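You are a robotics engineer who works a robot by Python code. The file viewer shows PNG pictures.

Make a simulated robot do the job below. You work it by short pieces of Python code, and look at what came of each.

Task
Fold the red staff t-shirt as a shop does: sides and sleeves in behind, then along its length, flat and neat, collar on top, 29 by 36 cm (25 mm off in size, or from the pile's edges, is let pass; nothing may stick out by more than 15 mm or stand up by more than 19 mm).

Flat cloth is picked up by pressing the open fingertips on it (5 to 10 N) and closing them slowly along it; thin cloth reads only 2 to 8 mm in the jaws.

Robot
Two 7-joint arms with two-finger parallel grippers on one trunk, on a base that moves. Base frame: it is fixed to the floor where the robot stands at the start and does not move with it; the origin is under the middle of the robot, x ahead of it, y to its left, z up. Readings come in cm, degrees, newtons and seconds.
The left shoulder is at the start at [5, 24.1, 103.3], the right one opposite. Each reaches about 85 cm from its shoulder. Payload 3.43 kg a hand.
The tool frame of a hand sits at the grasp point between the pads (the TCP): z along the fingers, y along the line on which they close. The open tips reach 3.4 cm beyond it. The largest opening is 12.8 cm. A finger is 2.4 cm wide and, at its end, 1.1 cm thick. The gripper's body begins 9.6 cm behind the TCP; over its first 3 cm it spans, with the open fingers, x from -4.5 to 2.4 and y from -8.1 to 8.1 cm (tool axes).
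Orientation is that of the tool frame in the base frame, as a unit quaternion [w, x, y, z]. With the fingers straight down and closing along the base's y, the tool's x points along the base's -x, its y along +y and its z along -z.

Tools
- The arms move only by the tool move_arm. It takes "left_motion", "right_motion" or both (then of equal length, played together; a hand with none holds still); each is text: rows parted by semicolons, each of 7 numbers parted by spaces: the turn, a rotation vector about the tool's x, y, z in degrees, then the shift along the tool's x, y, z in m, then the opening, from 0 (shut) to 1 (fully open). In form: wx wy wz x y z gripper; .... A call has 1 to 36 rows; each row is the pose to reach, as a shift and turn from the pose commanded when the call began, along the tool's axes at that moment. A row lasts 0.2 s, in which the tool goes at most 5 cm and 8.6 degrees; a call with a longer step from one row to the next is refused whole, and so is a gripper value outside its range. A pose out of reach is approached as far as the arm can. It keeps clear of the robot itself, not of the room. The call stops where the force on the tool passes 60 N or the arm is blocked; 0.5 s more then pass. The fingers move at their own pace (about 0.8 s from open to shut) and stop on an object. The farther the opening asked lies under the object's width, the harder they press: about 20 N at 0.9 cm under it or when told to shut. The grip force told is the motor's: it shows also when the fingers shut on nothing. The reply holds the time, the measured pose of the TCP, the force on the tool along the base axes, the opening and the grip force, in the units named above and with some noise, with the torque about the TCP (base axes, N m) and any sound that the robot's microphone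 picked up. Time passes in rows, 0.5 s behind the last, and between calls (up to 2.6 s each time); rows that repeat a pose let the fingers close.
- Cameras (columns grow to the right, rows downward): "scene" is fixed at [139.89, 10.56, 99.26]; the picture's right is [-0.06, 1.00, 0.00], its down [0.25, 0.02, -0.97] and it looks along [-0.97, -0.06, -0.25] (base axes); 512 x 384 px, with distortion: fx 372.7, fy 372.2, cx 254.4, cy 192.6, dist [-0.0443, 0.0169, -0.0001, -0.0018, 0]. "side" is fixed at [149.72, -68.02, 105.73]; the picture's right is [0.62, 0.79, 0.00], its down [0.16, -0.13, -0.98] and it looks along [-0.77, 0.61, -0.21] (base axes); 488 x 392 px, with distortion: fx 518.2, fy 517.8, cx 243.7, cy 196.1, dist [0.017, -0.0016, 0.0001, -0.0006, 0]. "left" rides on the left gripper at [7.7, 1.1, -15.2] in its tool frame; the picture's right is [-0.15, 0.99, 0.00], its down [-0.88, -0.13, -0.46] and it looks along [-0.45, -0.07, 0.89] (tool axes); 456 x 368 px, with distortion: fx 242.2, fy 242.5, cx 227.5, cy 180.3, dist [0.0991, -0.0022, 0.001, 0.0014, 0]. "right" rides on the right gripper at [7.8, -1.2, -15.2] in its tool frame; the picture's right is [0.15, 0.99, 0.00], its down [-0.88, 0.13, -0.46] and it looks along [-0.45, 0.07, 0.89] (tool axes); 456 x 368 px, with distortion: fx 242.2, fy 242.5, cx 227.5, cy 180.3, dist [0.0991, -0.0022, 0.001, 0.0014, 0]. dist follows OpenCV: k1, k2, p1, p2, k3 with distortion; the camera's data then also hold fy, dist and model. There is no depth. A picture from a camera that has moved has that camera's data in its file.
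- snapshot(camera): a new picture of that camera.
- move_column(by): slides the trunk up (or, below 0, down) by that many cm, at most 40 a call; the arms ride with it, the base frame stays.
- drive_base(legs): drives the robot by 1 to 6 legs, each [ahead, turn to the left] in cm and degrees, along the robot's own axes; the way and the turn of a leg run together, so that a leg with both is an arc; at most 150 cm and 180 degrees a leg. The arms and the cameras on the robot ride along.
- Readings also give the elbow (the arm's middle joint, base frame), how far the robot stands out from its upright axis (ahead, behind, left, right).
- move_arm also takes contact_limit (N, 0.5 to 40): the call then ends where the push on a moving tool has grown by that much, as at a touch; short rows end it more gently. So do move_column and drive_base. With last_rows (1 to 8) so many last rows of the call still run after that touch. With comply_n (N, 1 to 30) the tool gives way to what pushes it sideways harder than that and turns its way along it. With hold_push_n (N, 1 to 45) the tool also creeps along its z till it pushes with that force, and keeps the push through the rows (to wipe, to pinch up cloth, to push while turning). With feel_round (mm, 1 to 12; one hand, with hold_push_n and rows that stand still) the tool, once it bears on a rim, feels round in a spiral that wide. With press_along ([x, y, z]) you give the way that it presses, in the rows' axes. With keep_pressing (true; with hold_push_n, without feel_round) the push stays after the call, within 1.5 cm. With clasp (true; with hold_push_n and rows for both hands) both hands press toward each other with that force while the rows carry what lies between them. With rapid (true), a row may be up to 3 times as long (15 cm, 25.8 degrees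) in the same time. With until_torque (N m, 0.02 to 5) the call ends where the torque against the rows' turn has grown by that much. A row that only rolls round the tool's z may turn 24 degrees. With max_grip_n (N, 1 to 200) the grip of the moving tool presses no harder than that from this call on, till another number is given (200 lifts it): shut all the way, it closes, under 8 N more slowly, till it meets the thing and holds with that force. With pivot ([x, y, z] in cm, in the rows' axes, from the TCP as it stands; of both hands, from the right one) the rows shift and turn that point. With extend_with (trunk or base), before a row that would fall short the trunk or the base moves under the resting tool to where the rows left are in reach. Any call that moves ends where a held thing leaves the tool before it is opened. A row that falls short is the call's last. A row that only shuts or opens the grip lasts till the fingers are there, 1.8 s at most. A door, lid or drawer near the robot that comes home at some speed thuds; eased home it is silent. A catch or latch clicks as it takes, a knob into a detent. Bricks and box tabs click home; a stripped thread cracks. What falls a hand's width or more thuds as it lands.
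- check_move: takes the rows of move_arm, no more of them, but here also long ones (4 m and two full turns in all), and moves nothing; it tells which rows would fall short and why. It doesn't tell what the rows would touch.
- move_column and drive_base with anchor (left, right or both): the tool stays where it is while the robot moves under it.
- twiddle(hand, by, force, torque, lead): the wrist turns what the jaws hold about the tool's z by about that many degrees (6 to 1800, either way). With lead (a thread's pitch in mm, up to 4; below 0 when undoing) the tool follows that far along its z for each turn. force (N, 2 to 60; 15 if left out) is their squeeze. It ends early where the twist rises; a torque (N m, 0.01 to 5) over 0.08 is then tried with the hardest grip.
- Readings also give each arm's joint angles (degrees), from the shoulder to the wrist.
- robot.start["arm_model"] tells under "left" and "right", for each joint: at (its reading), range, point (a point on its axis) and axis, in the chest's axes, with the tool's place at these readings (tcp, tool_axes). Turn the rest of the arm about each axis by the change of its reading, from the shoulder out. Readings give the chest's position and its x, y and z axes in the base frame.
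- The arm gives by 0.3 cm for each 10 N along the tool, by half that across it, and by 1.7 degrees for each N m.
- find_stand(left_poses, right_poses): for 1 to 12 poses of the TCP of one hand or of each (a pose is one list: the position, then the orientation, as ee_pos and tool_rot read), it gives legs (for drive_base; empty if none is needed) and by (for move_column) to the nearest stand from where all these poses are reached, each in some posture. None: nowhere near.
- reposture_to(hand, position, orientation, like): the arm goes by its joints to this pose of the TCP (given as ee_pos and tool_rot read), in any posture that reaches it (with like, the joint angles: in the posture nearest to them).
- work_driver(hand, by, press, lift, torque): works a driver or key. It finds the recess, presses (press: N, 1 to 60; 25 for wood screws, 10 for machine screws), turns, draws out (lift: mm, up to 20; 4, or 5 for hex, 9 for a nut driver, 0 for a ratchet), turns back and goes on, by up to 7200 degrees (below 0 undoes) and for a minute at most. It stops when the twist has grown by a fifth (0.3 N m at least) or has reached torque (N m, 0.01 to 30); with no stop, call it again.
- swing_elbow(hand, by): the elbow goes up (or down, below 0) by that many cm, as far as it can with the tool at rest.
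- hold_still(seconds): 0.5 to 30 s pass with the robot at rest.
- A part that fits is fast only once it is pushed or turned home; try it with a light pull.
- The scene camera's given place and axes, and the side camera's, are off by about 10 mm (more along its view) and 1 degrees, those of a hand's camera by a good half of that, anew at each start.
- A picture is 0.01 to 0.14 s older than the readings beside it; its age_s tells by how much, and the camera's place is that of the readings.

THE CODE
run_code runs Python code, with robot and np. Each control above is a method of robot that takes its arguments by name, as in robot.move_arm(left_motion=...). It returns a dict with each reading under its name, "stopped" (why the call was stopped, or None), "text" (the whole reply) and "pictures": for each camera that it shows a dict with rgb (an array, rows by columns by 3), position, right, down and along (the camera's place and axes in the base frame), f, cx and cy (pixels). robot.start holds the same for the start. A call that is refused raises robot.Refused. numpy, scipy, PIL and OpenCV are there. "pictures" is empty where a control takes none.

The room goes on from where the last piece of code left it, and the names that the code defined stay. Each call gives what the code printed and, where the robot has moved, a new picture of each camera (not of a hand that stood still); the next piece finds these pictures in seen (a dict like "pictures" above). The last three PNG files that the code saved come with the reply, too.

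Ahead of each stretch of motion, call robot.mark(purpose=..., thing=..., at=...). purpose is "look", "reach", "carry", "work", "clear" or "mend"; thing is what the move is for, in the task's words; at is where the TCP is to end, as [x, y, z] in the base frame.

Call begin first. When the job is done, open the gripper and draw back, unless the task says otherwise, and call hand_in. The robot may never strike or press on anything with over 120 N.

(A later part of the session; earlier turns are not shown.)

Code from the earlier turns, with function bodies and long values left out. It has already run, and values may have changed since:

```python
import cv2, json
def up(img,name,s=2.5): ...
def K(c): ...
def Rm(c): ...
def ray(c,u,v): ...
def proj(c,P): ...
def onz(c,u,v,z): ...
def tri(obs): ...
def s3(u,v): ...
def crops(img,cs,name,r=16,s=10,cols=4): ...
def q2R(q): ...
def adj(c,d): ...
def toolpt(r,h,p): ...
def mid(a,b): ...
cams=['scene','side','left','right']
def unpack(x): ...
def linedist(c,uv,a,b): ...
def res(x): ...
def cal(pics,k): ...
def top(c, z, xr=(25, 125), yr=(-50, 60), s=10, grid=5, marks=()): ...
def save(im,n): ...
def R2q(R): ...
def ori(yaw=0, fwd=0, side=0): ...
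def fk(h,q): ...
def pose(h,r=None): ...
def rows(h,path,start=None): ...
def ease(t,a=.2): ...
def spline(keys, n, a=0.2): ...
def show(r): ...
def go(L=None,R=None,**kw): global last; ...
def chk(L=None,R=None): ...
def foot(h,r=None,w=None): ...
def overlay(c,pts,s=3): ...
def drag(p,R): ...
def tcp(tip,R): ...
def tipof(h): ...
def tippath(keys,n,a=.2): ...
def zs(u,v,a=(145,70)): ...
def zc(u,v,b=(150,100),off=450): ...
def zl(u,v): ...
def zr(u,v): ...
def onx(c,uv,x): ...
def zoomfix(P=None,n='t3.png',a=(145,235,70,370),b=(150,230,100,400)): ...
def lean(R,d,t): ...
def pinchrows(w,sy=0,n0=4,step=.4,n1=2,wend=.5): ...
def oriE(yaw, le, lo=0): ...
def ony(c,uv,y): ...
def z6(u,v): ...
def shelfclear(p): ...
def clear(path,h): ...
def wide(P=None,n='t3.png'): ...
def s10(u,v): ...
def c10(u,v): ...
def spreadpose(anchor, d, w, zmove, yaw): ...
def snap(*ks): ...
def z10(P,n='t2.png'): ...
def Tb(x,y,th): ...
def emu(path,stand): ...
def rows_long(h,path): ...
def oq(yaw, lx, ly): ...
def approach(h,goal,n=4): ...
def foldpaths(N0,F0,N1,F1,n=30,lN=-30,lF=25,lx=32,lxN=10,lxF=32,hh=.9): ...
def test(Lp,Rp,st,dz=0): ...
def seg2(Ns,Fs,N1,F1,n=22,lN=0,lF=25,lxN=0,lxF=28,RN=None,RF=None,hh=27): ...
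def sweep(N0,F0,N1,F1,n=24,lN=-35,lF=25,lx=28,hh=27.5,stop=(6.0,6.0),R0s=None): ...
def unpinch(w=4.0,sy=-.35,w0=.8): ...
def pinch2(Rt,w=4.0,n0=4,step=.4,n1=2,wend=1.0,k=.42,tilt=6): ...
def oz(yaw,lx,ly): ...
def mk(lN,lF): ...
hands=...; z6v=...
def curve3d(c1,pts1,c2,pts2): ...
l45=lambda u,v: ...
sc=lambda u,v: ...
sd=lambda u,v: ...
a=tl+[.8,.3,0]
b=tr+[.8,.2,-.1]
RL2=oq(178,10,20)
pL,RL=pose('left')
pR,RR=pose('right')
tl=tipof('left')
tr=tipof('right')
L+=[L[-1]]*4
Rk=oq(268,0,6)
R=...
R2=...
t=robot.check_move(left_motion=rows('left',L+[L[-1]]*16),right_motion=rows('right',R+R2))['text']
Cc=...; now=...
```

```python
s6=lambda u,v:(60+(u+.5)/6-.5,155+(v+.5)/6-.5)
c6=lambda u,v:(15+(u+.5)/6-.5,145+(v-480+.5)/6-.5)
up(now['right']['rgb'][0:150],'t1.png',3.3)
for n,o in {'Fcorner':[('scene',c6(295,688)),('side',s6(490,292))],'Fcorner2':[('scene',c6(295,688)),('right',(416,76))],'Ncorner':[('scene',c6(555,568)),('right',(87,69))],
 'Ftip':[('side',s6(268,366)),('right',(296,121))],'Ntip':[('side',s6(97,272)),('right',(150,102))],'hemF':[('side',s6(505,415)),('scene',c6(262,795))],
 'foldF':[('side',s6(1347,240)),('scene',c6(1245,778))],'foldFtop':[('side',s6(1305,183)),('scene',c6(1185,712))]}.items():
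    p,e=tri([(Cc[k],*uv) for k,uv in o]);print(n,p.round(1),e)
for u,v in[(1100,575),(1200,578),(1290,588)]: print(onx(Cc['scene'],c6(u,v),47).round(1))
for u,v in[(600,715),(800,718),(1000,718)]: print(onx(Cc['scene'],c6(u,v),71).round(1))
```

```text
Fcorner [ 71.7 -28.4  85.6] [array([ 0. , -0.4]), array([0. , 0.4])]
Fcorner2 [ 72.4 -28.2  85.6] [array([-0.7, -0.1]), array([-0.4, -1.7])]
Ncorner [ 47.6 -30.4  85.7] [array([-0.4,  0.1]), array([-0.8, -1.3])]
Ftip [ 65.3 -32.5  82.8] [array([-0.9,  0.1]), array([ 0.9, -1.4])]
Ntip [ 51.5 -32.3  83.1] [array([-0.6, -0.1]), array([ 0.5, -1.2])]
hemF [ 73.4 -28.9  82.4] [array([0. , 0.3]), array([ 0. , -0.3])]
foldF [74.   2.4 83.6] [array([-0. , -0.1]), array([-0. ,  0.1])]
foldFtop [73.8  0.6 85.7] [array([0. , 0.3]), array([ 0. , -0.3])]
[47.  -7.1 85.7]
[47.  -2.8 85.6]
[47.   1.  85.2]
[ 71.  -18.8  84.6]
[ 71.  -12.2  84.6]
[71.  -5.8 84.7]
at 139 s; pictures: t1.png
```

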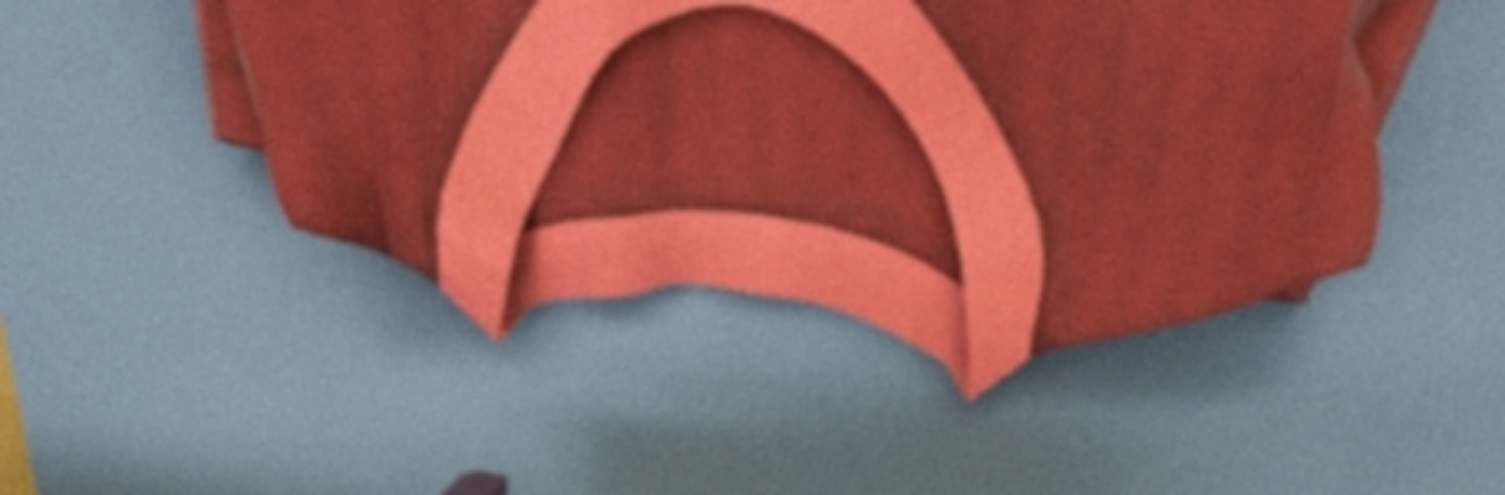

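```python
pL,RL=pose('left');pR,RR=pose('right')
tl=tipof('left');tr=tipof('right')
RLp=oq(165,12,-8);RRp=oq(268,0,0)
pl=np.array([71.3,-27.2,83.25]);pr=np.array([47.9,-28.8,82.95])
L=tippath([(0,tl,RL,4.5),(.62,(69.5,-22,88.5),RLp,1.8),(.8,pl+[0,.6,3.3],RLp,1.5),(1,pl,RLp,1.5)],20,.15)
R=tippath([(0,tr,RR,12.7),(.62,pr+[1,-.6,5],RRp,1.2),(.8,pr+[0,.3,3.3],RRp,1.2),(1,pr,RRp,1.2)],20,.15)
L+=[L[-1]]*3;R+=[R[-1]]*3
print(clear(L,'left').min())
t=robot.check_move(left_motion=rows('left',L),right_motion=rows('right',R))['text'];print(t)
if 'every row' in t:
    robot.mark(purpose='work',thing='red staff t-shirt: press the shoulder corners flat',at=list(L[-1][0]))
    r=go(L,R);print(tipof('left'),tipof('right'))
```

```text
9.2
every row is in reach
t 143.9 stopped None
left [70.54, -26.69, 86.7] z [ 0.21 -0.14 -0.97] F [0.0, -0.6, 2.2] w 1.49 gf 0.1 q [109.5, 17.4, -109.5, 74.7, -80.5, 74.3, 75.0] el [62.1, 6.2, 112.7]
right [47.89, -28.74, 86.49] z [ 0. -0. -1.] F [-0.7, -1.1, 3.2] w 1.25 gf 0.4 q [99.1, 22.9, -88.2, 101.9, -80.9, 93.5, -42.5] el [25.5, -48.6, 107.9]
chest [16.5, -1.14, 103.25] base [16.66, -0.96, -34.0]
  > left joints allow a turn about the tool's z of: [240.0, -100.0]
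  > right joints allow a turn about the tool's z of: [250.0, -130.0]
[ 71.25068707 -27.15290925  83.40748745] [ 47.89471903 -28.74489582  83.0900068 ]
at 144 s; pictures: scene, right, left, side
```

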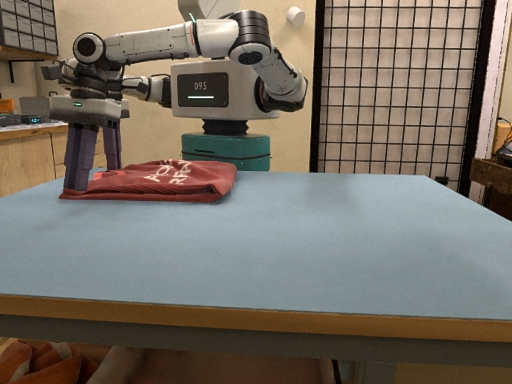

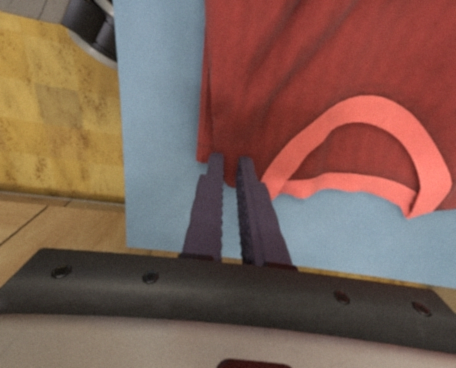

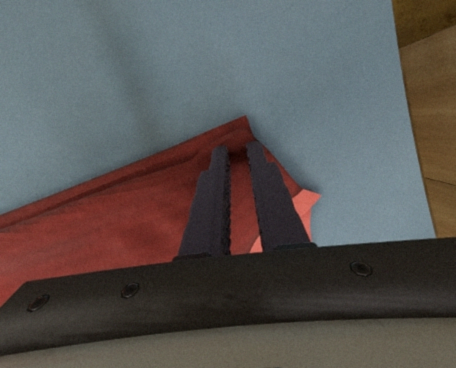

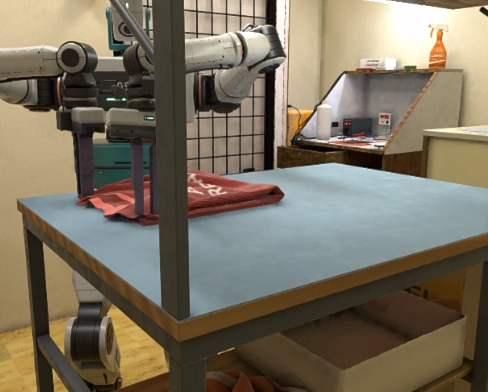

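```python
pL,RL=pose('left');pR,RR=pose('right')
tl=tipof('left');tr=tipof('right')
RLp=oq(143,0,0);pl=np.array([52.8,-10.2,83.3])
L=tippath([(0,tl,RL,1.5),(.2,tl+[-.3,.3,3.8],RL,1.8),(.62,pl+[2,-2,5.6],RLp,6.3),(.78,pl+[0,0,3.8],RLp,6.5),(1,pl,RLp,6.5)],22,.12)
R=tippath([(0,tr,RR,1.2),(.2,tr+[0,-.3,4],RR,1.8),(1,(38,-38,95),oq(285,0,0),8)],22,.12)
L+=[L[-1]]*3;R+=[R[-1]]*3
t=robot.check_move(left_motion=rows('left',L),right_motion=rows('right',R))['text'];print(t)
if 'every row' in t:
    robot.mark(purpose='work',thing='red staff t-shirt: press the chest flat',at=list(L[-1][0]))
    r=go(L,R);print(tipof('left'),tipof('right'))
    now=snap('scene','side','left','right');Cc={k:cal(now,k) for k in cams}
    z6v(now)
```

```text
every row is in reach
t 150.0 stopped None
left [52.77, -10.22, 86.72] z [ 0. -0. -1.] F [-0.5, -0.3, 5.1] w 6.44 gf 0.0 q [117.7, 37.9, -105.9, 122.5, -70.8, 80.2, 77.0] el [63.0, 17.7, 114.7]
right [38.04, -37.99, 98.29] z [-0.  0. -1.] F [0.2, -0.5, -1.7] w 8.02 gf 0.0 q [114.6, 44.8, -84.6, 108.8, -65.1, 105.2, -70.6] el [13.3, -52.7, 113.2]
chest [16.5, -1.15, 103.29] base [16.66, -0.96, -34.0]
  > left joints allow a turn about the tool's z of: [250.0, -120.0]
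  > right joints allow a turn about the tool's z of: [270.0, -100.0]
[ 52.78075263 -10.23074584  83.32003398] [ 38.02921233 -37.9817154   94.89002721]
at 150 s; pictures: scene, right, left, side, t2.png
```

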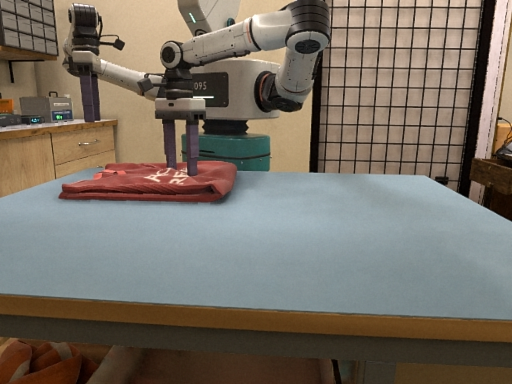

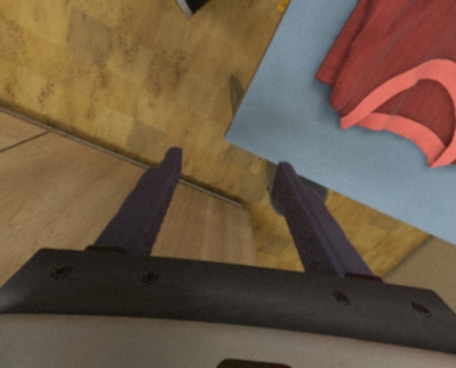

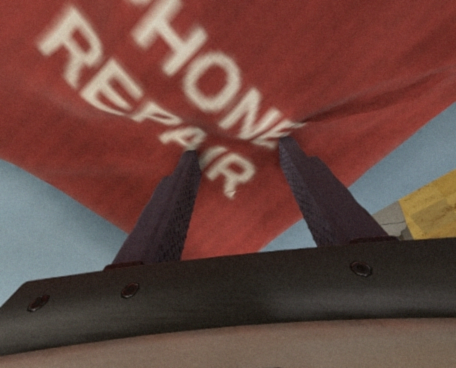

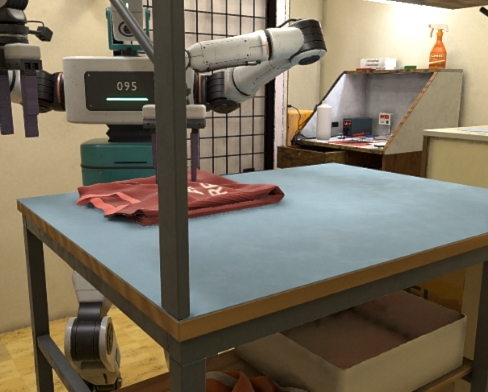

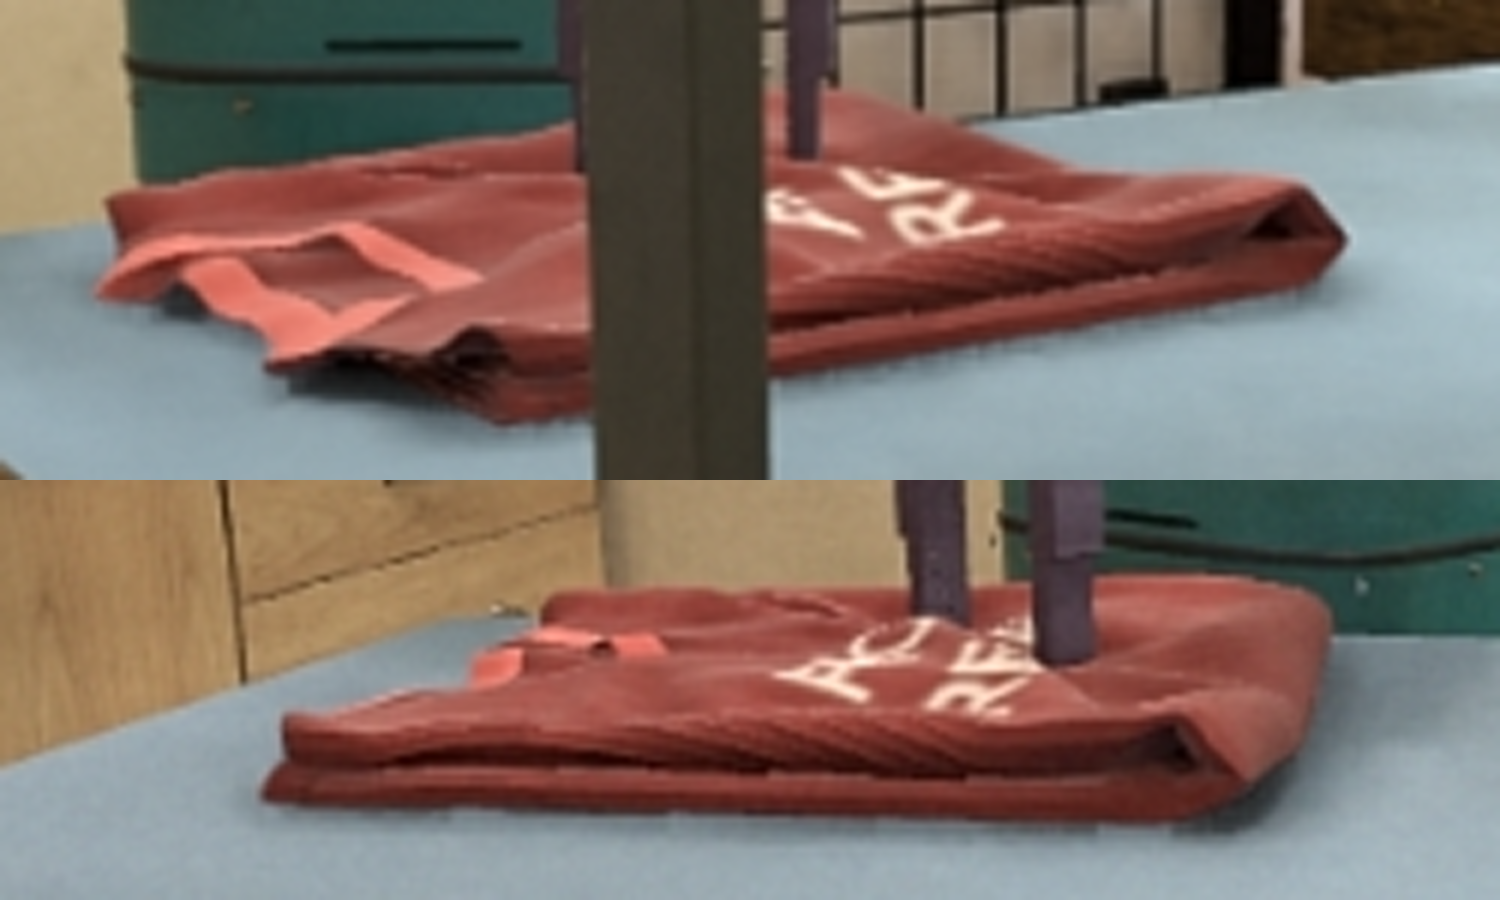

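```python
pL,RL=pose('left');tl=tipof('left')
RLp=oq(88,0,0);p1=np.array([52.3,-.6,83.15]);p2=np.array([68.2,-.4,83.1])
L=tippath([(0,tl,RL,6.5),(.25,tl+[0,.5,3.8],RL,6.6),(.62,p1+[0,-1,4.6],oq(97,0,0),8.2),(.78,p1+[0,0,3.3],RLp,8.2),(1,p1,RLp,8.2)],17,.12)
L+=[L[-1]]*2
L2=tippath([(0,p1,RLp,8.2),(.27,p1+[.3,0,3.8],RLp,8.2),(.5,(60,-.5,87.7),oq(88,2,0),7.5),(.75,p2+[-.3,0,3.6],RLp,7.2),(1,p2,RLp,7.2)],15,.12)
L2+=[L2[-1]]*2
print(clear(L+L2,'left').min(),len(L+L2))
t=robot.check_move(left_motion=rows('left',L+L2))['text'];print(t)
if 'every row' in t:
    robot.mark(purpose='work',thing='red staff t-shirt: press the cross fold flat',at=list(L2[-1][0]))
    r=go(L+L2);print(tipof('left'))
    now=snap('scene','side','left');z6v(now)
```

```text
7.8 36
every row is in reach
t 157.3 stopped None
left [68.29, -0.48, 86.46] z [ 0.01 -0.   -1.  ] F [-1.6, 0.0, 4.7] w 7.16 gf 0.1 q [110.2, 61.1, -102.4, 109.7, -79.4, 91.6, -10.6] el [61.9, 28.9, 108.7]
right [38.04, -37.99, 98.29] z [-0.  0. -1.] F [0.5, -0.9, -2.0] w 8.02 gf 0.2 q [114.5, 44.8, -84.7, 108.9, -65.2, 105.1, -70.6] el [13.3, -52.7, 113.3]
chest [16.49, -1.16, 103.38] base [16.66, -0.96, -34.0]
  > left joints allow a turn about the tool's z of: [160.0, -180.0]
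[68.3090381  -0.489995   83.06006799]
at 157 s; pictures: scene, left, side, t2.png
```

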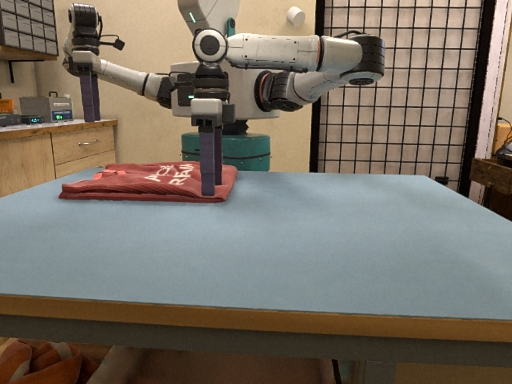

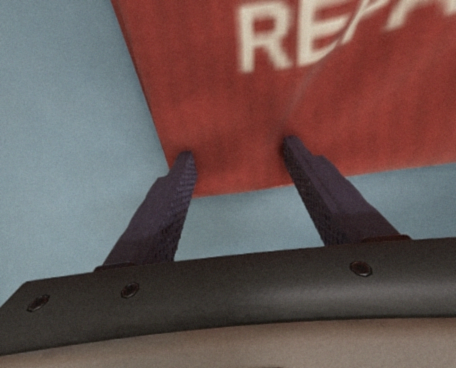

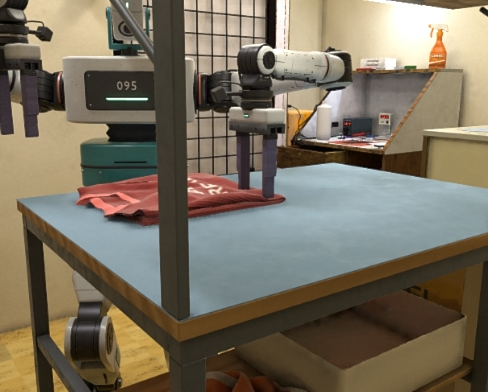

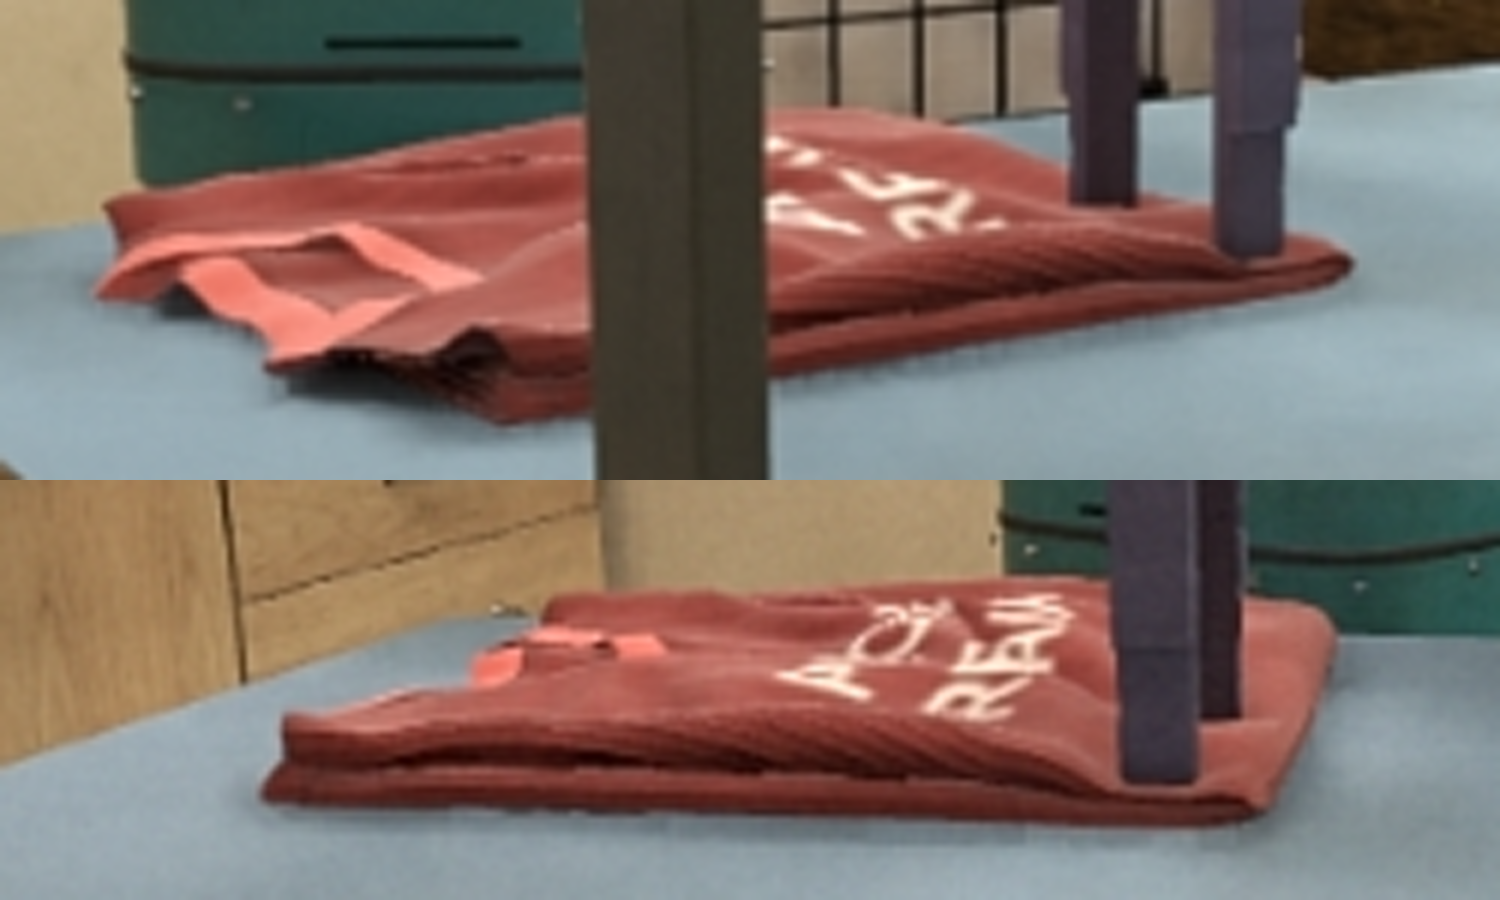

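```python
pL,RL=pose('left');tl=tipof('left')
RLp=oq(178,0,0)
L=tippath([(0,tl,RL,7.2),(.2,tl+[-.6,0,4],oq(90,2,0),7.2),(.6,(56,-6,91.5),oq(135,2,0),7.5),(1,(47.6,-10.5,91),RLp,8)],17,.15)
t=robot.check_move(left_motion=rows('left',L))['text'];print(t,clear(L,'left').min())
if 'every row' in t:
    robot.mark(purpose='reach',thing='red staff t-shirt: near edge of the folded pack',at=list(L[-1][0]))
    r=go(L)
    now=snap('scene','side','left','right');Cc={k:cal(now,k) for k in cams};z6v(now)
    save(top(Cc['left'],84.3,xr=(38,66),yr=(-36,10),s=25,grid=2),'t1.png')
    for u in range(560,1330,60):
        pass
```

```text
every row is in reach 8.5
t 161.0 stopped None
left [47.6, -10.57, 94.38] z [-0.01  0.01 -1.  ] F [1.0, -1.0, 0.5] w 7.85 gf 0.2 q [131.0, 32.2, -102.3, 121.3, -54.6, 82.5, 115.1] el [59.8, 16.7, 120.9]
right [38.06, -37.99, 98.3] z [-0.  0. -1.] F [0.2, -0.8, -0.9] w 8.02 gf 0.0 q [114.6, 44.8, -84.6, 108.8, -65.1, 105.2, -70.6] el [13.3, -52.7, 113.2]
chest [16.51, -1.16, 103.3] base [16.66, -0.96, -34.0]
  > left joints allow a turn about the tool's z of: [300.0, -90.0]
at 161 s; pictures: scene, left, side, t2.png, t1.png
```

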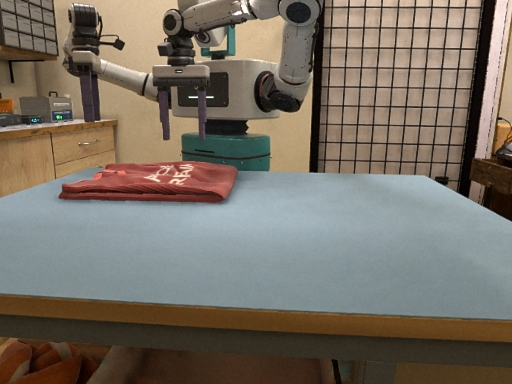

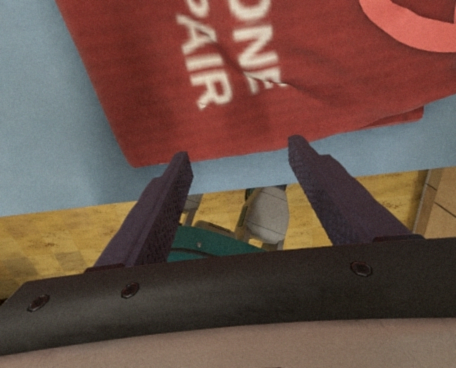

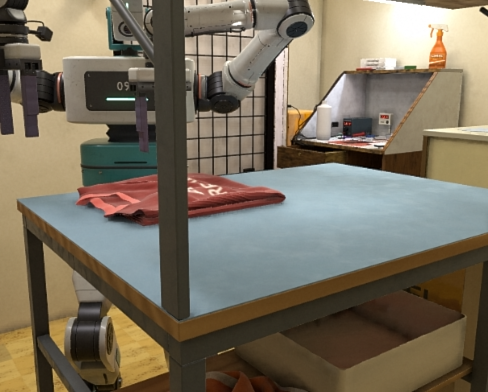

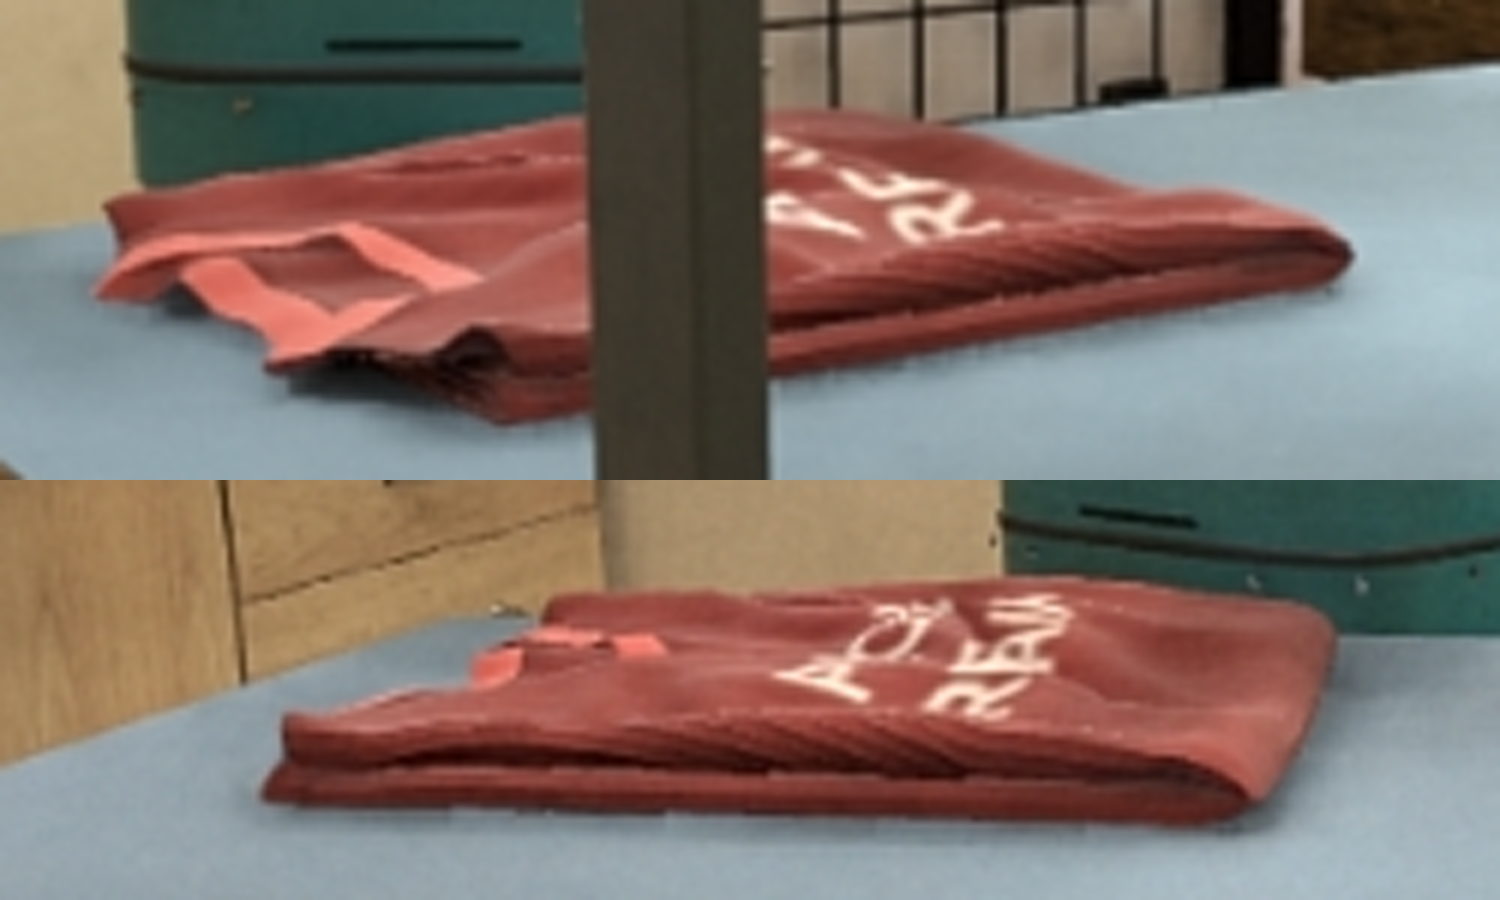

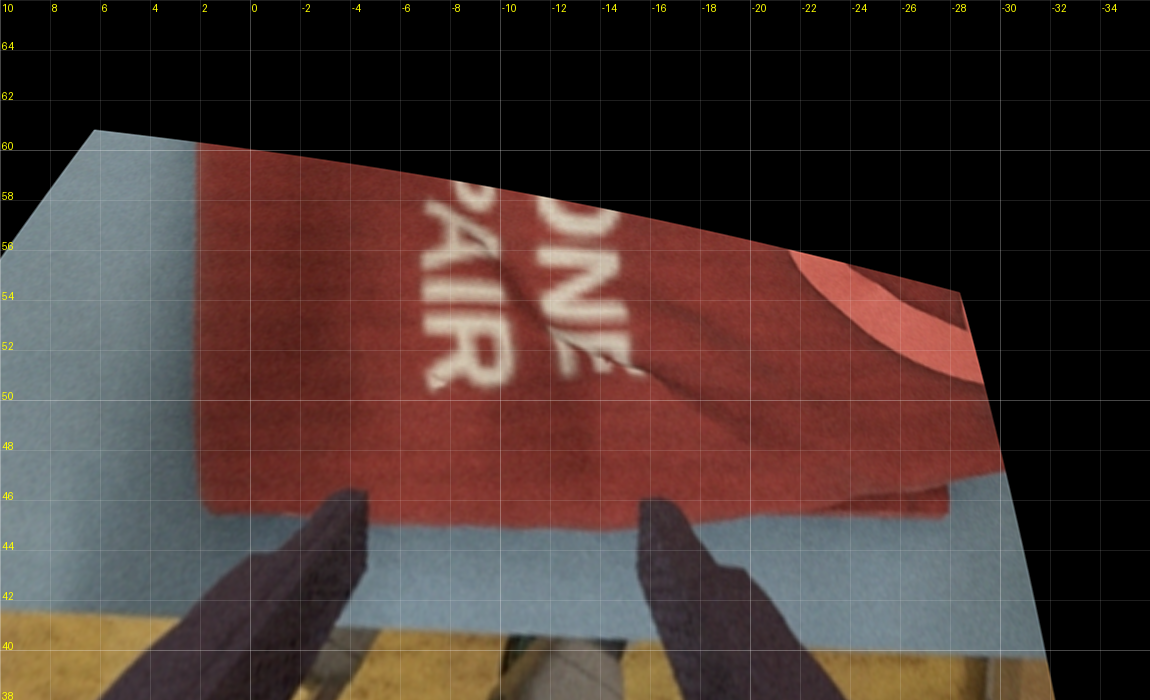

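```python
pL,RL=pose('left');tl=tipof('left')
RLp=oq(178,0,0);p=np.array([47.5,-10.8,83.1])
L=tippath([(0,tl,RL,7.4),(.5,p+[0,0,3],RLp,7.0),(1,p,RLp,7.0)],9,.2)+[(tcp(p,RLp),RLp,7.0)]*2
L2=tippath([(0,p,RLp,7),(.25,p+[0,0,4],RLp,7.2),(1,(50,-12,108),oq(178,14,0),12.8)],14,.2)
t=robot.check_move(left_motion=rows('left',L+L2))['text'];print(t,clear(L+L2,'left').min())
if 'every row' in t:
    robot.mark(purpose='work',thing='red staff t-shirt: press the near edge flat',at=list(L[-1][0]))
    r=go(L)
    pL,RL=pose('left')
    robot.mark(purpose='clear',thing='red staff t-shirt',at=list(L2[-1][0]))
    r=go(L2)
    now=snap('scene','side','left','right');Cc={k:cal(now,k) for k in cams};z6v(now)
    save(top(Cc['left'],84.0,xr=(38,80),yr=(-38,10),s=22,grid=2),'t1.png')
```

```text
every row is in reach 21.7
t 163.5 stopped None
left [47.57, -10.79, 86.6] z [-0. -0. -1.] F [-0.3, -0.6, 3.4] w 7.03 gf 0.1 q [123.6, 30.8, -108.8, 127.1, -66.6, 73.1, 119.7] el [61.5, 14.8, 118.0]
right [38.06, -37.99, 98.29] z [-0.  0. -1.] F [0.5, -0.6, -0.9] w 8.02 gf 0.1 q [114.6, 44.8, -84.6, 108.8, -65.1, 105.2, -70.6] el [13.3, -52.7, 113.2]
chest [16.51, -1.15, 103.3] base [16.66, -0.96, -34.0]
  > left joints allow a turn about the tool's z of: [300.0, -90.0]
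t 166.6 stopped None
left [49.1, -12.02, 111.24] z [ 0.24  0.   -0.97] F [-0.1, -0.1, -0.3] w 12.71 gf 0.1 q [146.4, 23.1, -94.3, 98.6, -49.0, 104.7, 107.7] el [53.5, 15.5, 127.5]
right [38.06, -37.99, 98.31] z [-0.  0. -1.] F [0.3, -0.8, -1.3] w 8.02 gf 0.1 q [114.7, 44.7, -84.6, 108.7, -65.1, 105.3, -70.6] el [13.4, -52.7, 113.2]
chest [16.51, -1.16, 103.23] base [16.66, -0.96, -34.0]
  > left joints allow a turn about the tool's z of: [160.0, -80.0]
at 167 s; pictures: scene, left, side, t2.png, t1.png
```

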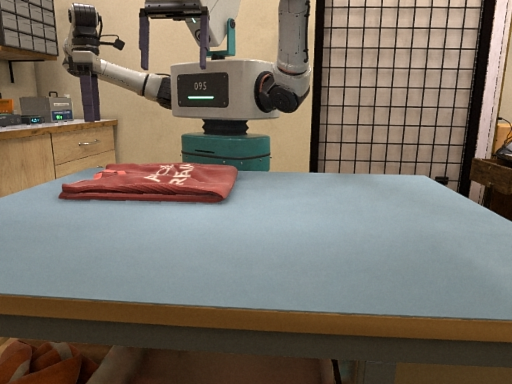

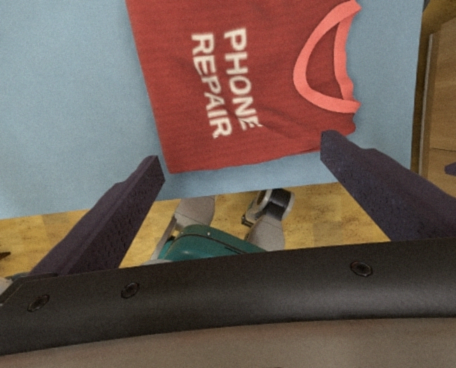

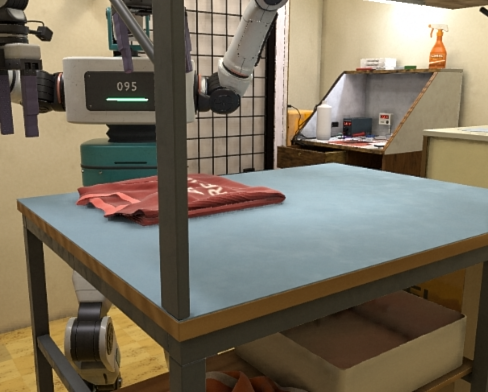

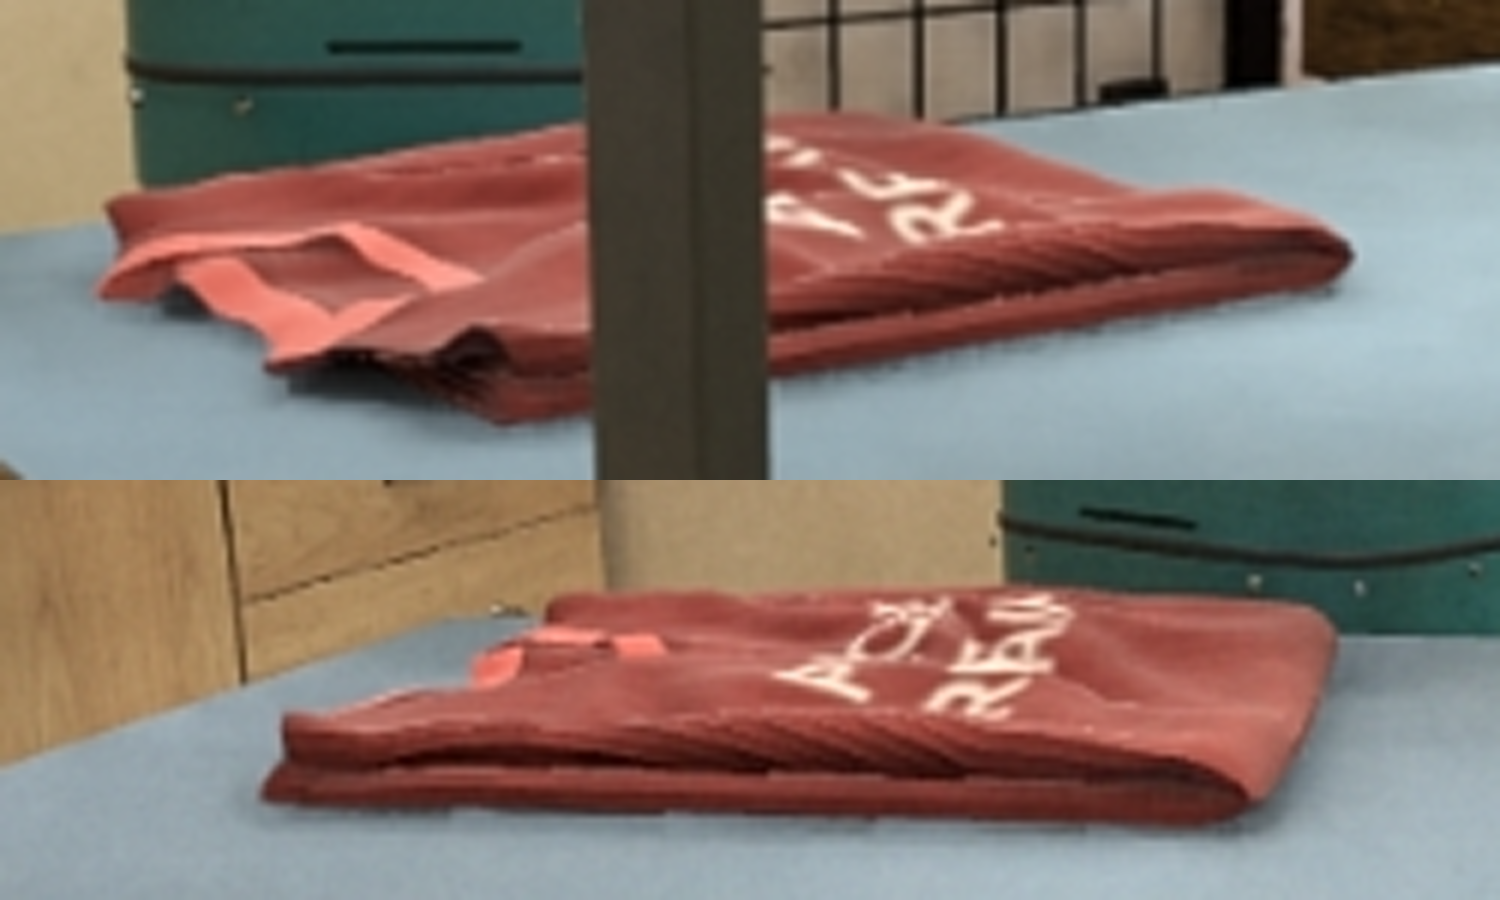

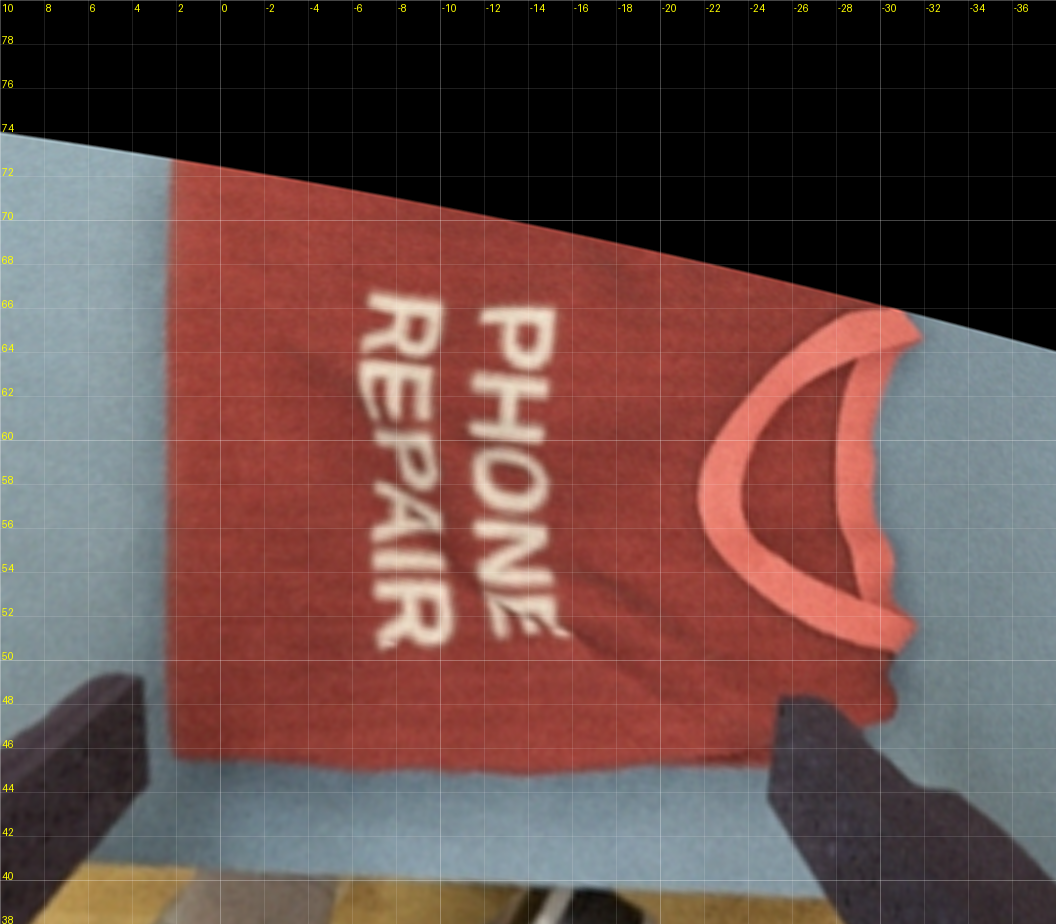

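```python
save(np.hstack([top(Cc['right'],83.5,xr=(40,64),yr=(-38,-14),s=28,grid=2),cv2.resize(now['right']['rgb'][0:192,290:456],None,fx=3.5,fy=3.5,interpolation=cv2.INTER_CUBIC)]),'t1.png')
print(Cc['right']['position'])
for n,o in {'Fcorner':[('scene',c6(285,715)),('side',s6(478,330))],'Ncorner':[('scene',c6(550,597)),('side',s6(107,203))],
 'Ftip':[('side',s6(266,366)),('left',(360,7))],'Ntip':[('side',s6(97,294)),('left',(359,106))],'foldF':[('side',s6(1353,257)),('scene',c6(1255,798))],'foldN':[('scene',c6(1335,622)),('left',(169,173))]}.items():
    p,e=tri([(Cc[k],*uv) for k,uv in o]);print(n,p.round(1),e)
print('near silhouette',[onx(Cc['scene'],c6(u,v),47.5).round(1) for u,v in[(620,592),(800,595),(900,588),(1020,585),(1150,595),(1280,603)]])
print('far top',[onx(Cc['scene'],c6(u,v),71).round(1) for u,v in[(500,715),(700,712),(900,710),(1100,742),(1200,750)]])
# letter heights, scene + left
for a,b in[((870,635),(238,79)),((820,690),(235,38)),((965,700),(204,42)),((1035,605),(220,128)),((910,605),(250,120))]:
    print(tri([(Cc['scene'],*c6(*a)),(Cc['left'],*b)]))
```

```text
[ 34.52530536 -30.46972294 113.7964143 ]
Fcorner [ 71.8 -28.8  84.6] [array([-0.,  0.]), array([-0., -0.])]
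Ncorner [ 48.  -30.4  84.6] [array([-0.,  0.]), array([-0., -0.])]
Ftip [ 65.2 -32.3  82.7] [array([0., 0.]), array([0.1, 0. ])]
Ntip [ 51.2 -32.2  82.3] [array([-0.2, -0.1]), array([-0.3, -0.1])]
foldF [74.   2.7 83. ] [array([-0. , -0.1]), array([-0. ,  0.1])]
foldN [45.5  2.5 83.5] [array([-0.8,  0.3]), array([-1.1,  0.4])]
near silhouette [array([ 47.5, -27.6,  84.7]), array([ 47.5, -19.8,  84.7]), array([ 47.5, -15.5,  85.1]), array([ 47.5, -10.4,  85.3]), array([47.5, -4.9, 84.9]), array([47.5,  0.6, 84.7])]
far top [array([ 71. , -22.1,  84.6]), array([ 71. , -15.5,  84.8]), array([71. , -9. , 84.9]), array([71. , -2.6, 84. ]), array([71. ,  0.6, 83.8])]
(array([ 59.00267984, -13.20506786,  85.15235245]), [array([0.9, 0. ]), array([ 1.1, -0.6])])
(array([ 64.87596576, -13.49902827,  84.26644462]), [array([0.1, 0. ]), array([ 0.1, -0.1])])
(array([65.298347  , -8.45354101, 84.07908057]), [array([-0.6,  0. ]), array([-0.7,  0.4])])
(array([51.99014313, -8.75811591, 85.18465209]), [array([-0.,  0.]), array([-0.,  0.])])
(array([ 52.34828039, -13.84982558,  85.17134791]), [array([-0.5, -0. ]), array([-0.7,  0.3])])
at 167 s; pictures: t1.png
```

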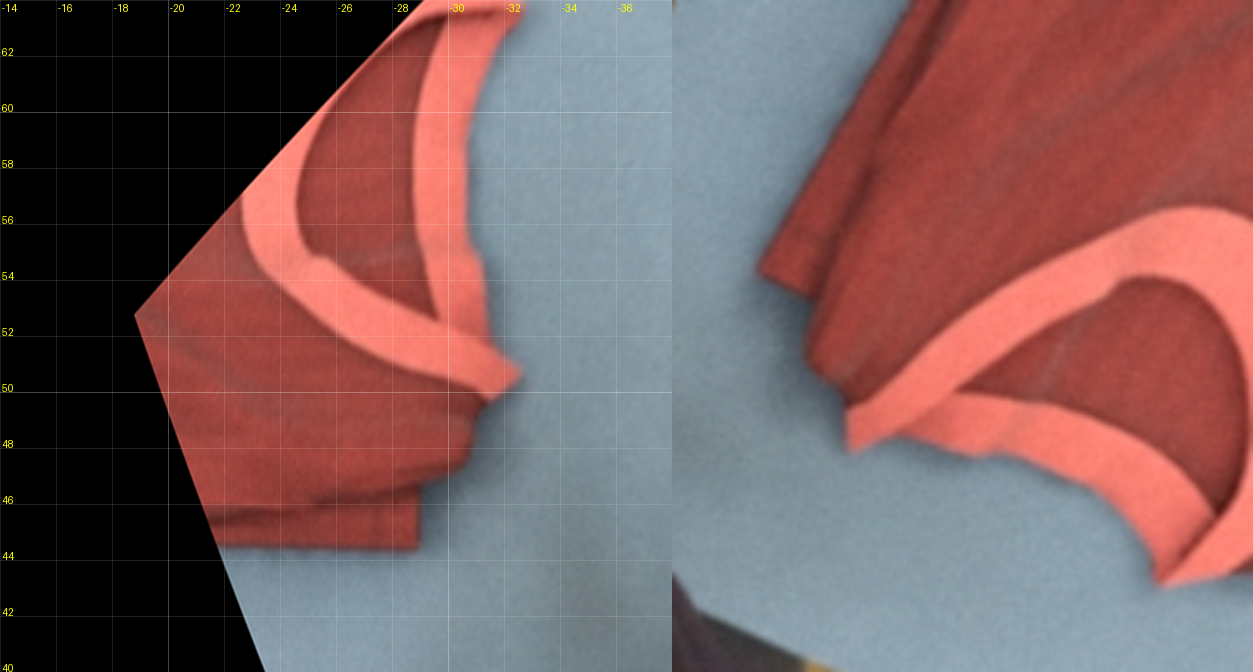

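```python
pL,RL=pose('left');pR,RR=pose('right')
tl=tipof('left');tr=tipof('right')
RLp=oq(170,8,-3);RRp=oq(268,0,0)
pl=np.array([70.5,-26.3,83.55]);pr=np.array([48.6,-27.3,83.35])
L=tippath([(0,tl,RL,12.7),(.65,pl+[-3.5,2.5,6.5],oq(172,11,-3),2),(.83,pl+[0,0,2.6],RLp,1.2),(1,pl,RLp,1.2)],19,.15)
R=tippath([(0,tr,RR,8),(.65,pr+[-2.5,-2.5,5.5],oq(272,0,0),2),(.83,pr+[0,0,2.6],RRp,1.2),(1,pr,RRp,1.2)],19,.15)
t=robot.check_move(left_motion=rows('left',L),right_motion=rows('right',R))['text'];print(t,clear(L,'left').min())
def slide(Rt,d,g=1.2,n0=3,n=8):
    out=[]
    for f in [0]*n0+list(ease(np.arange(1,n+1)/n))+[1]:
        s=Rt.T@np.array(d,float)*f/100;out.append(f'0 0 0 {s[0]:.5f} {s[1]:.5f} {s[2]:.5f} {g/12.8:.4f}')
    return '; '.join(out)
if 'every row' in t:
    robot.mark(purpose='reach',thing='red staff t-shirt: both shoulders',at=list(L[-1][0]))
    go(L,R)
    robot.mark(purpose='work',thing='red staff t-shirt: spread the shoulders over the hem',at=list(L[-1][0]+[.9,-1.5,-.3]))
    last=robot.move_arm(left_motion=slide(RLp,[.9,-1.5,0]),right_motion=slide(RRp,[-2.1,-1.3,0]),hold_push_n=4);show(last)
    print(tipof('left'),tipof('right'))
    now=snap('scene','side','left','right');Cc={k:cal(now,k) for k in cams};z6v(now);hands(now,83.3)
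```

```text
every row is in reach 8.4
t 170.7 stopped None
left [70.11, -26.15, 87.02] z [ 0.14 -0.05 -0.99] F [-0.3, -0.6, 1.0] w 1.12 gf 0.1 q [109.3, 14.1, -109.8, 67.8, -74.8, 80.2, 74.5] el [61.4, 4.5, 112.7]
right [48.58, -27.29, 86.79] z [-0. -0. -1.] F [-0.4, -2.1, -0.2] w 1.16 gf 0.1 q [104.8, 20.0, -94.3, 100.3, -76.2, 88.4, -42.5] el [26.2, -47.3, 110.8]
chest [16.52, -1.15, 103.29] base [16.66, -0.96, -34.0]
  > left joints allow a turn about the tool's z of: [240.0, -100.0]
  > right joints allow a turn about the tool's z of: [250.0, -130.0]
t 173.6 stopped None
left [71.07, -27.61, 86.51] z [ 0.14 -0.05 -0.99] F [-2.2, 2.2, 2.1] w 1.16 gf 0.1 q [107.3, 10.7, -109.6, 60.9, -74.7, 80.6, 71.3] el [60.9, 2.7, 111.8]
right [46.6, -28.58, 86.32] z [ 0.01  0.   -1.  ] F [1.8, -0.3, 3.6] w 1.16 gf 0.8 q [104.6, 24.7, -94.5, 105.5, -77.0, 87.8, -42.0] el [24.2, -48.9, 110.4]
chest [16.5, -1.12, 103.29] base [16.66, -0.96, -34.0]
  > left joints allow a turn about the tool's z of: [240.0, -100.0]
  > right joints allow a turn about the tool's z of: [250.0, -130.0]
[ 71.54589244 -27.77315613  83.14742562] [ 46.62411962 -28.5756004   82.9200884 ]
at 174 s; pictures: scene, right, left, side, t2.png, t1.png
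```

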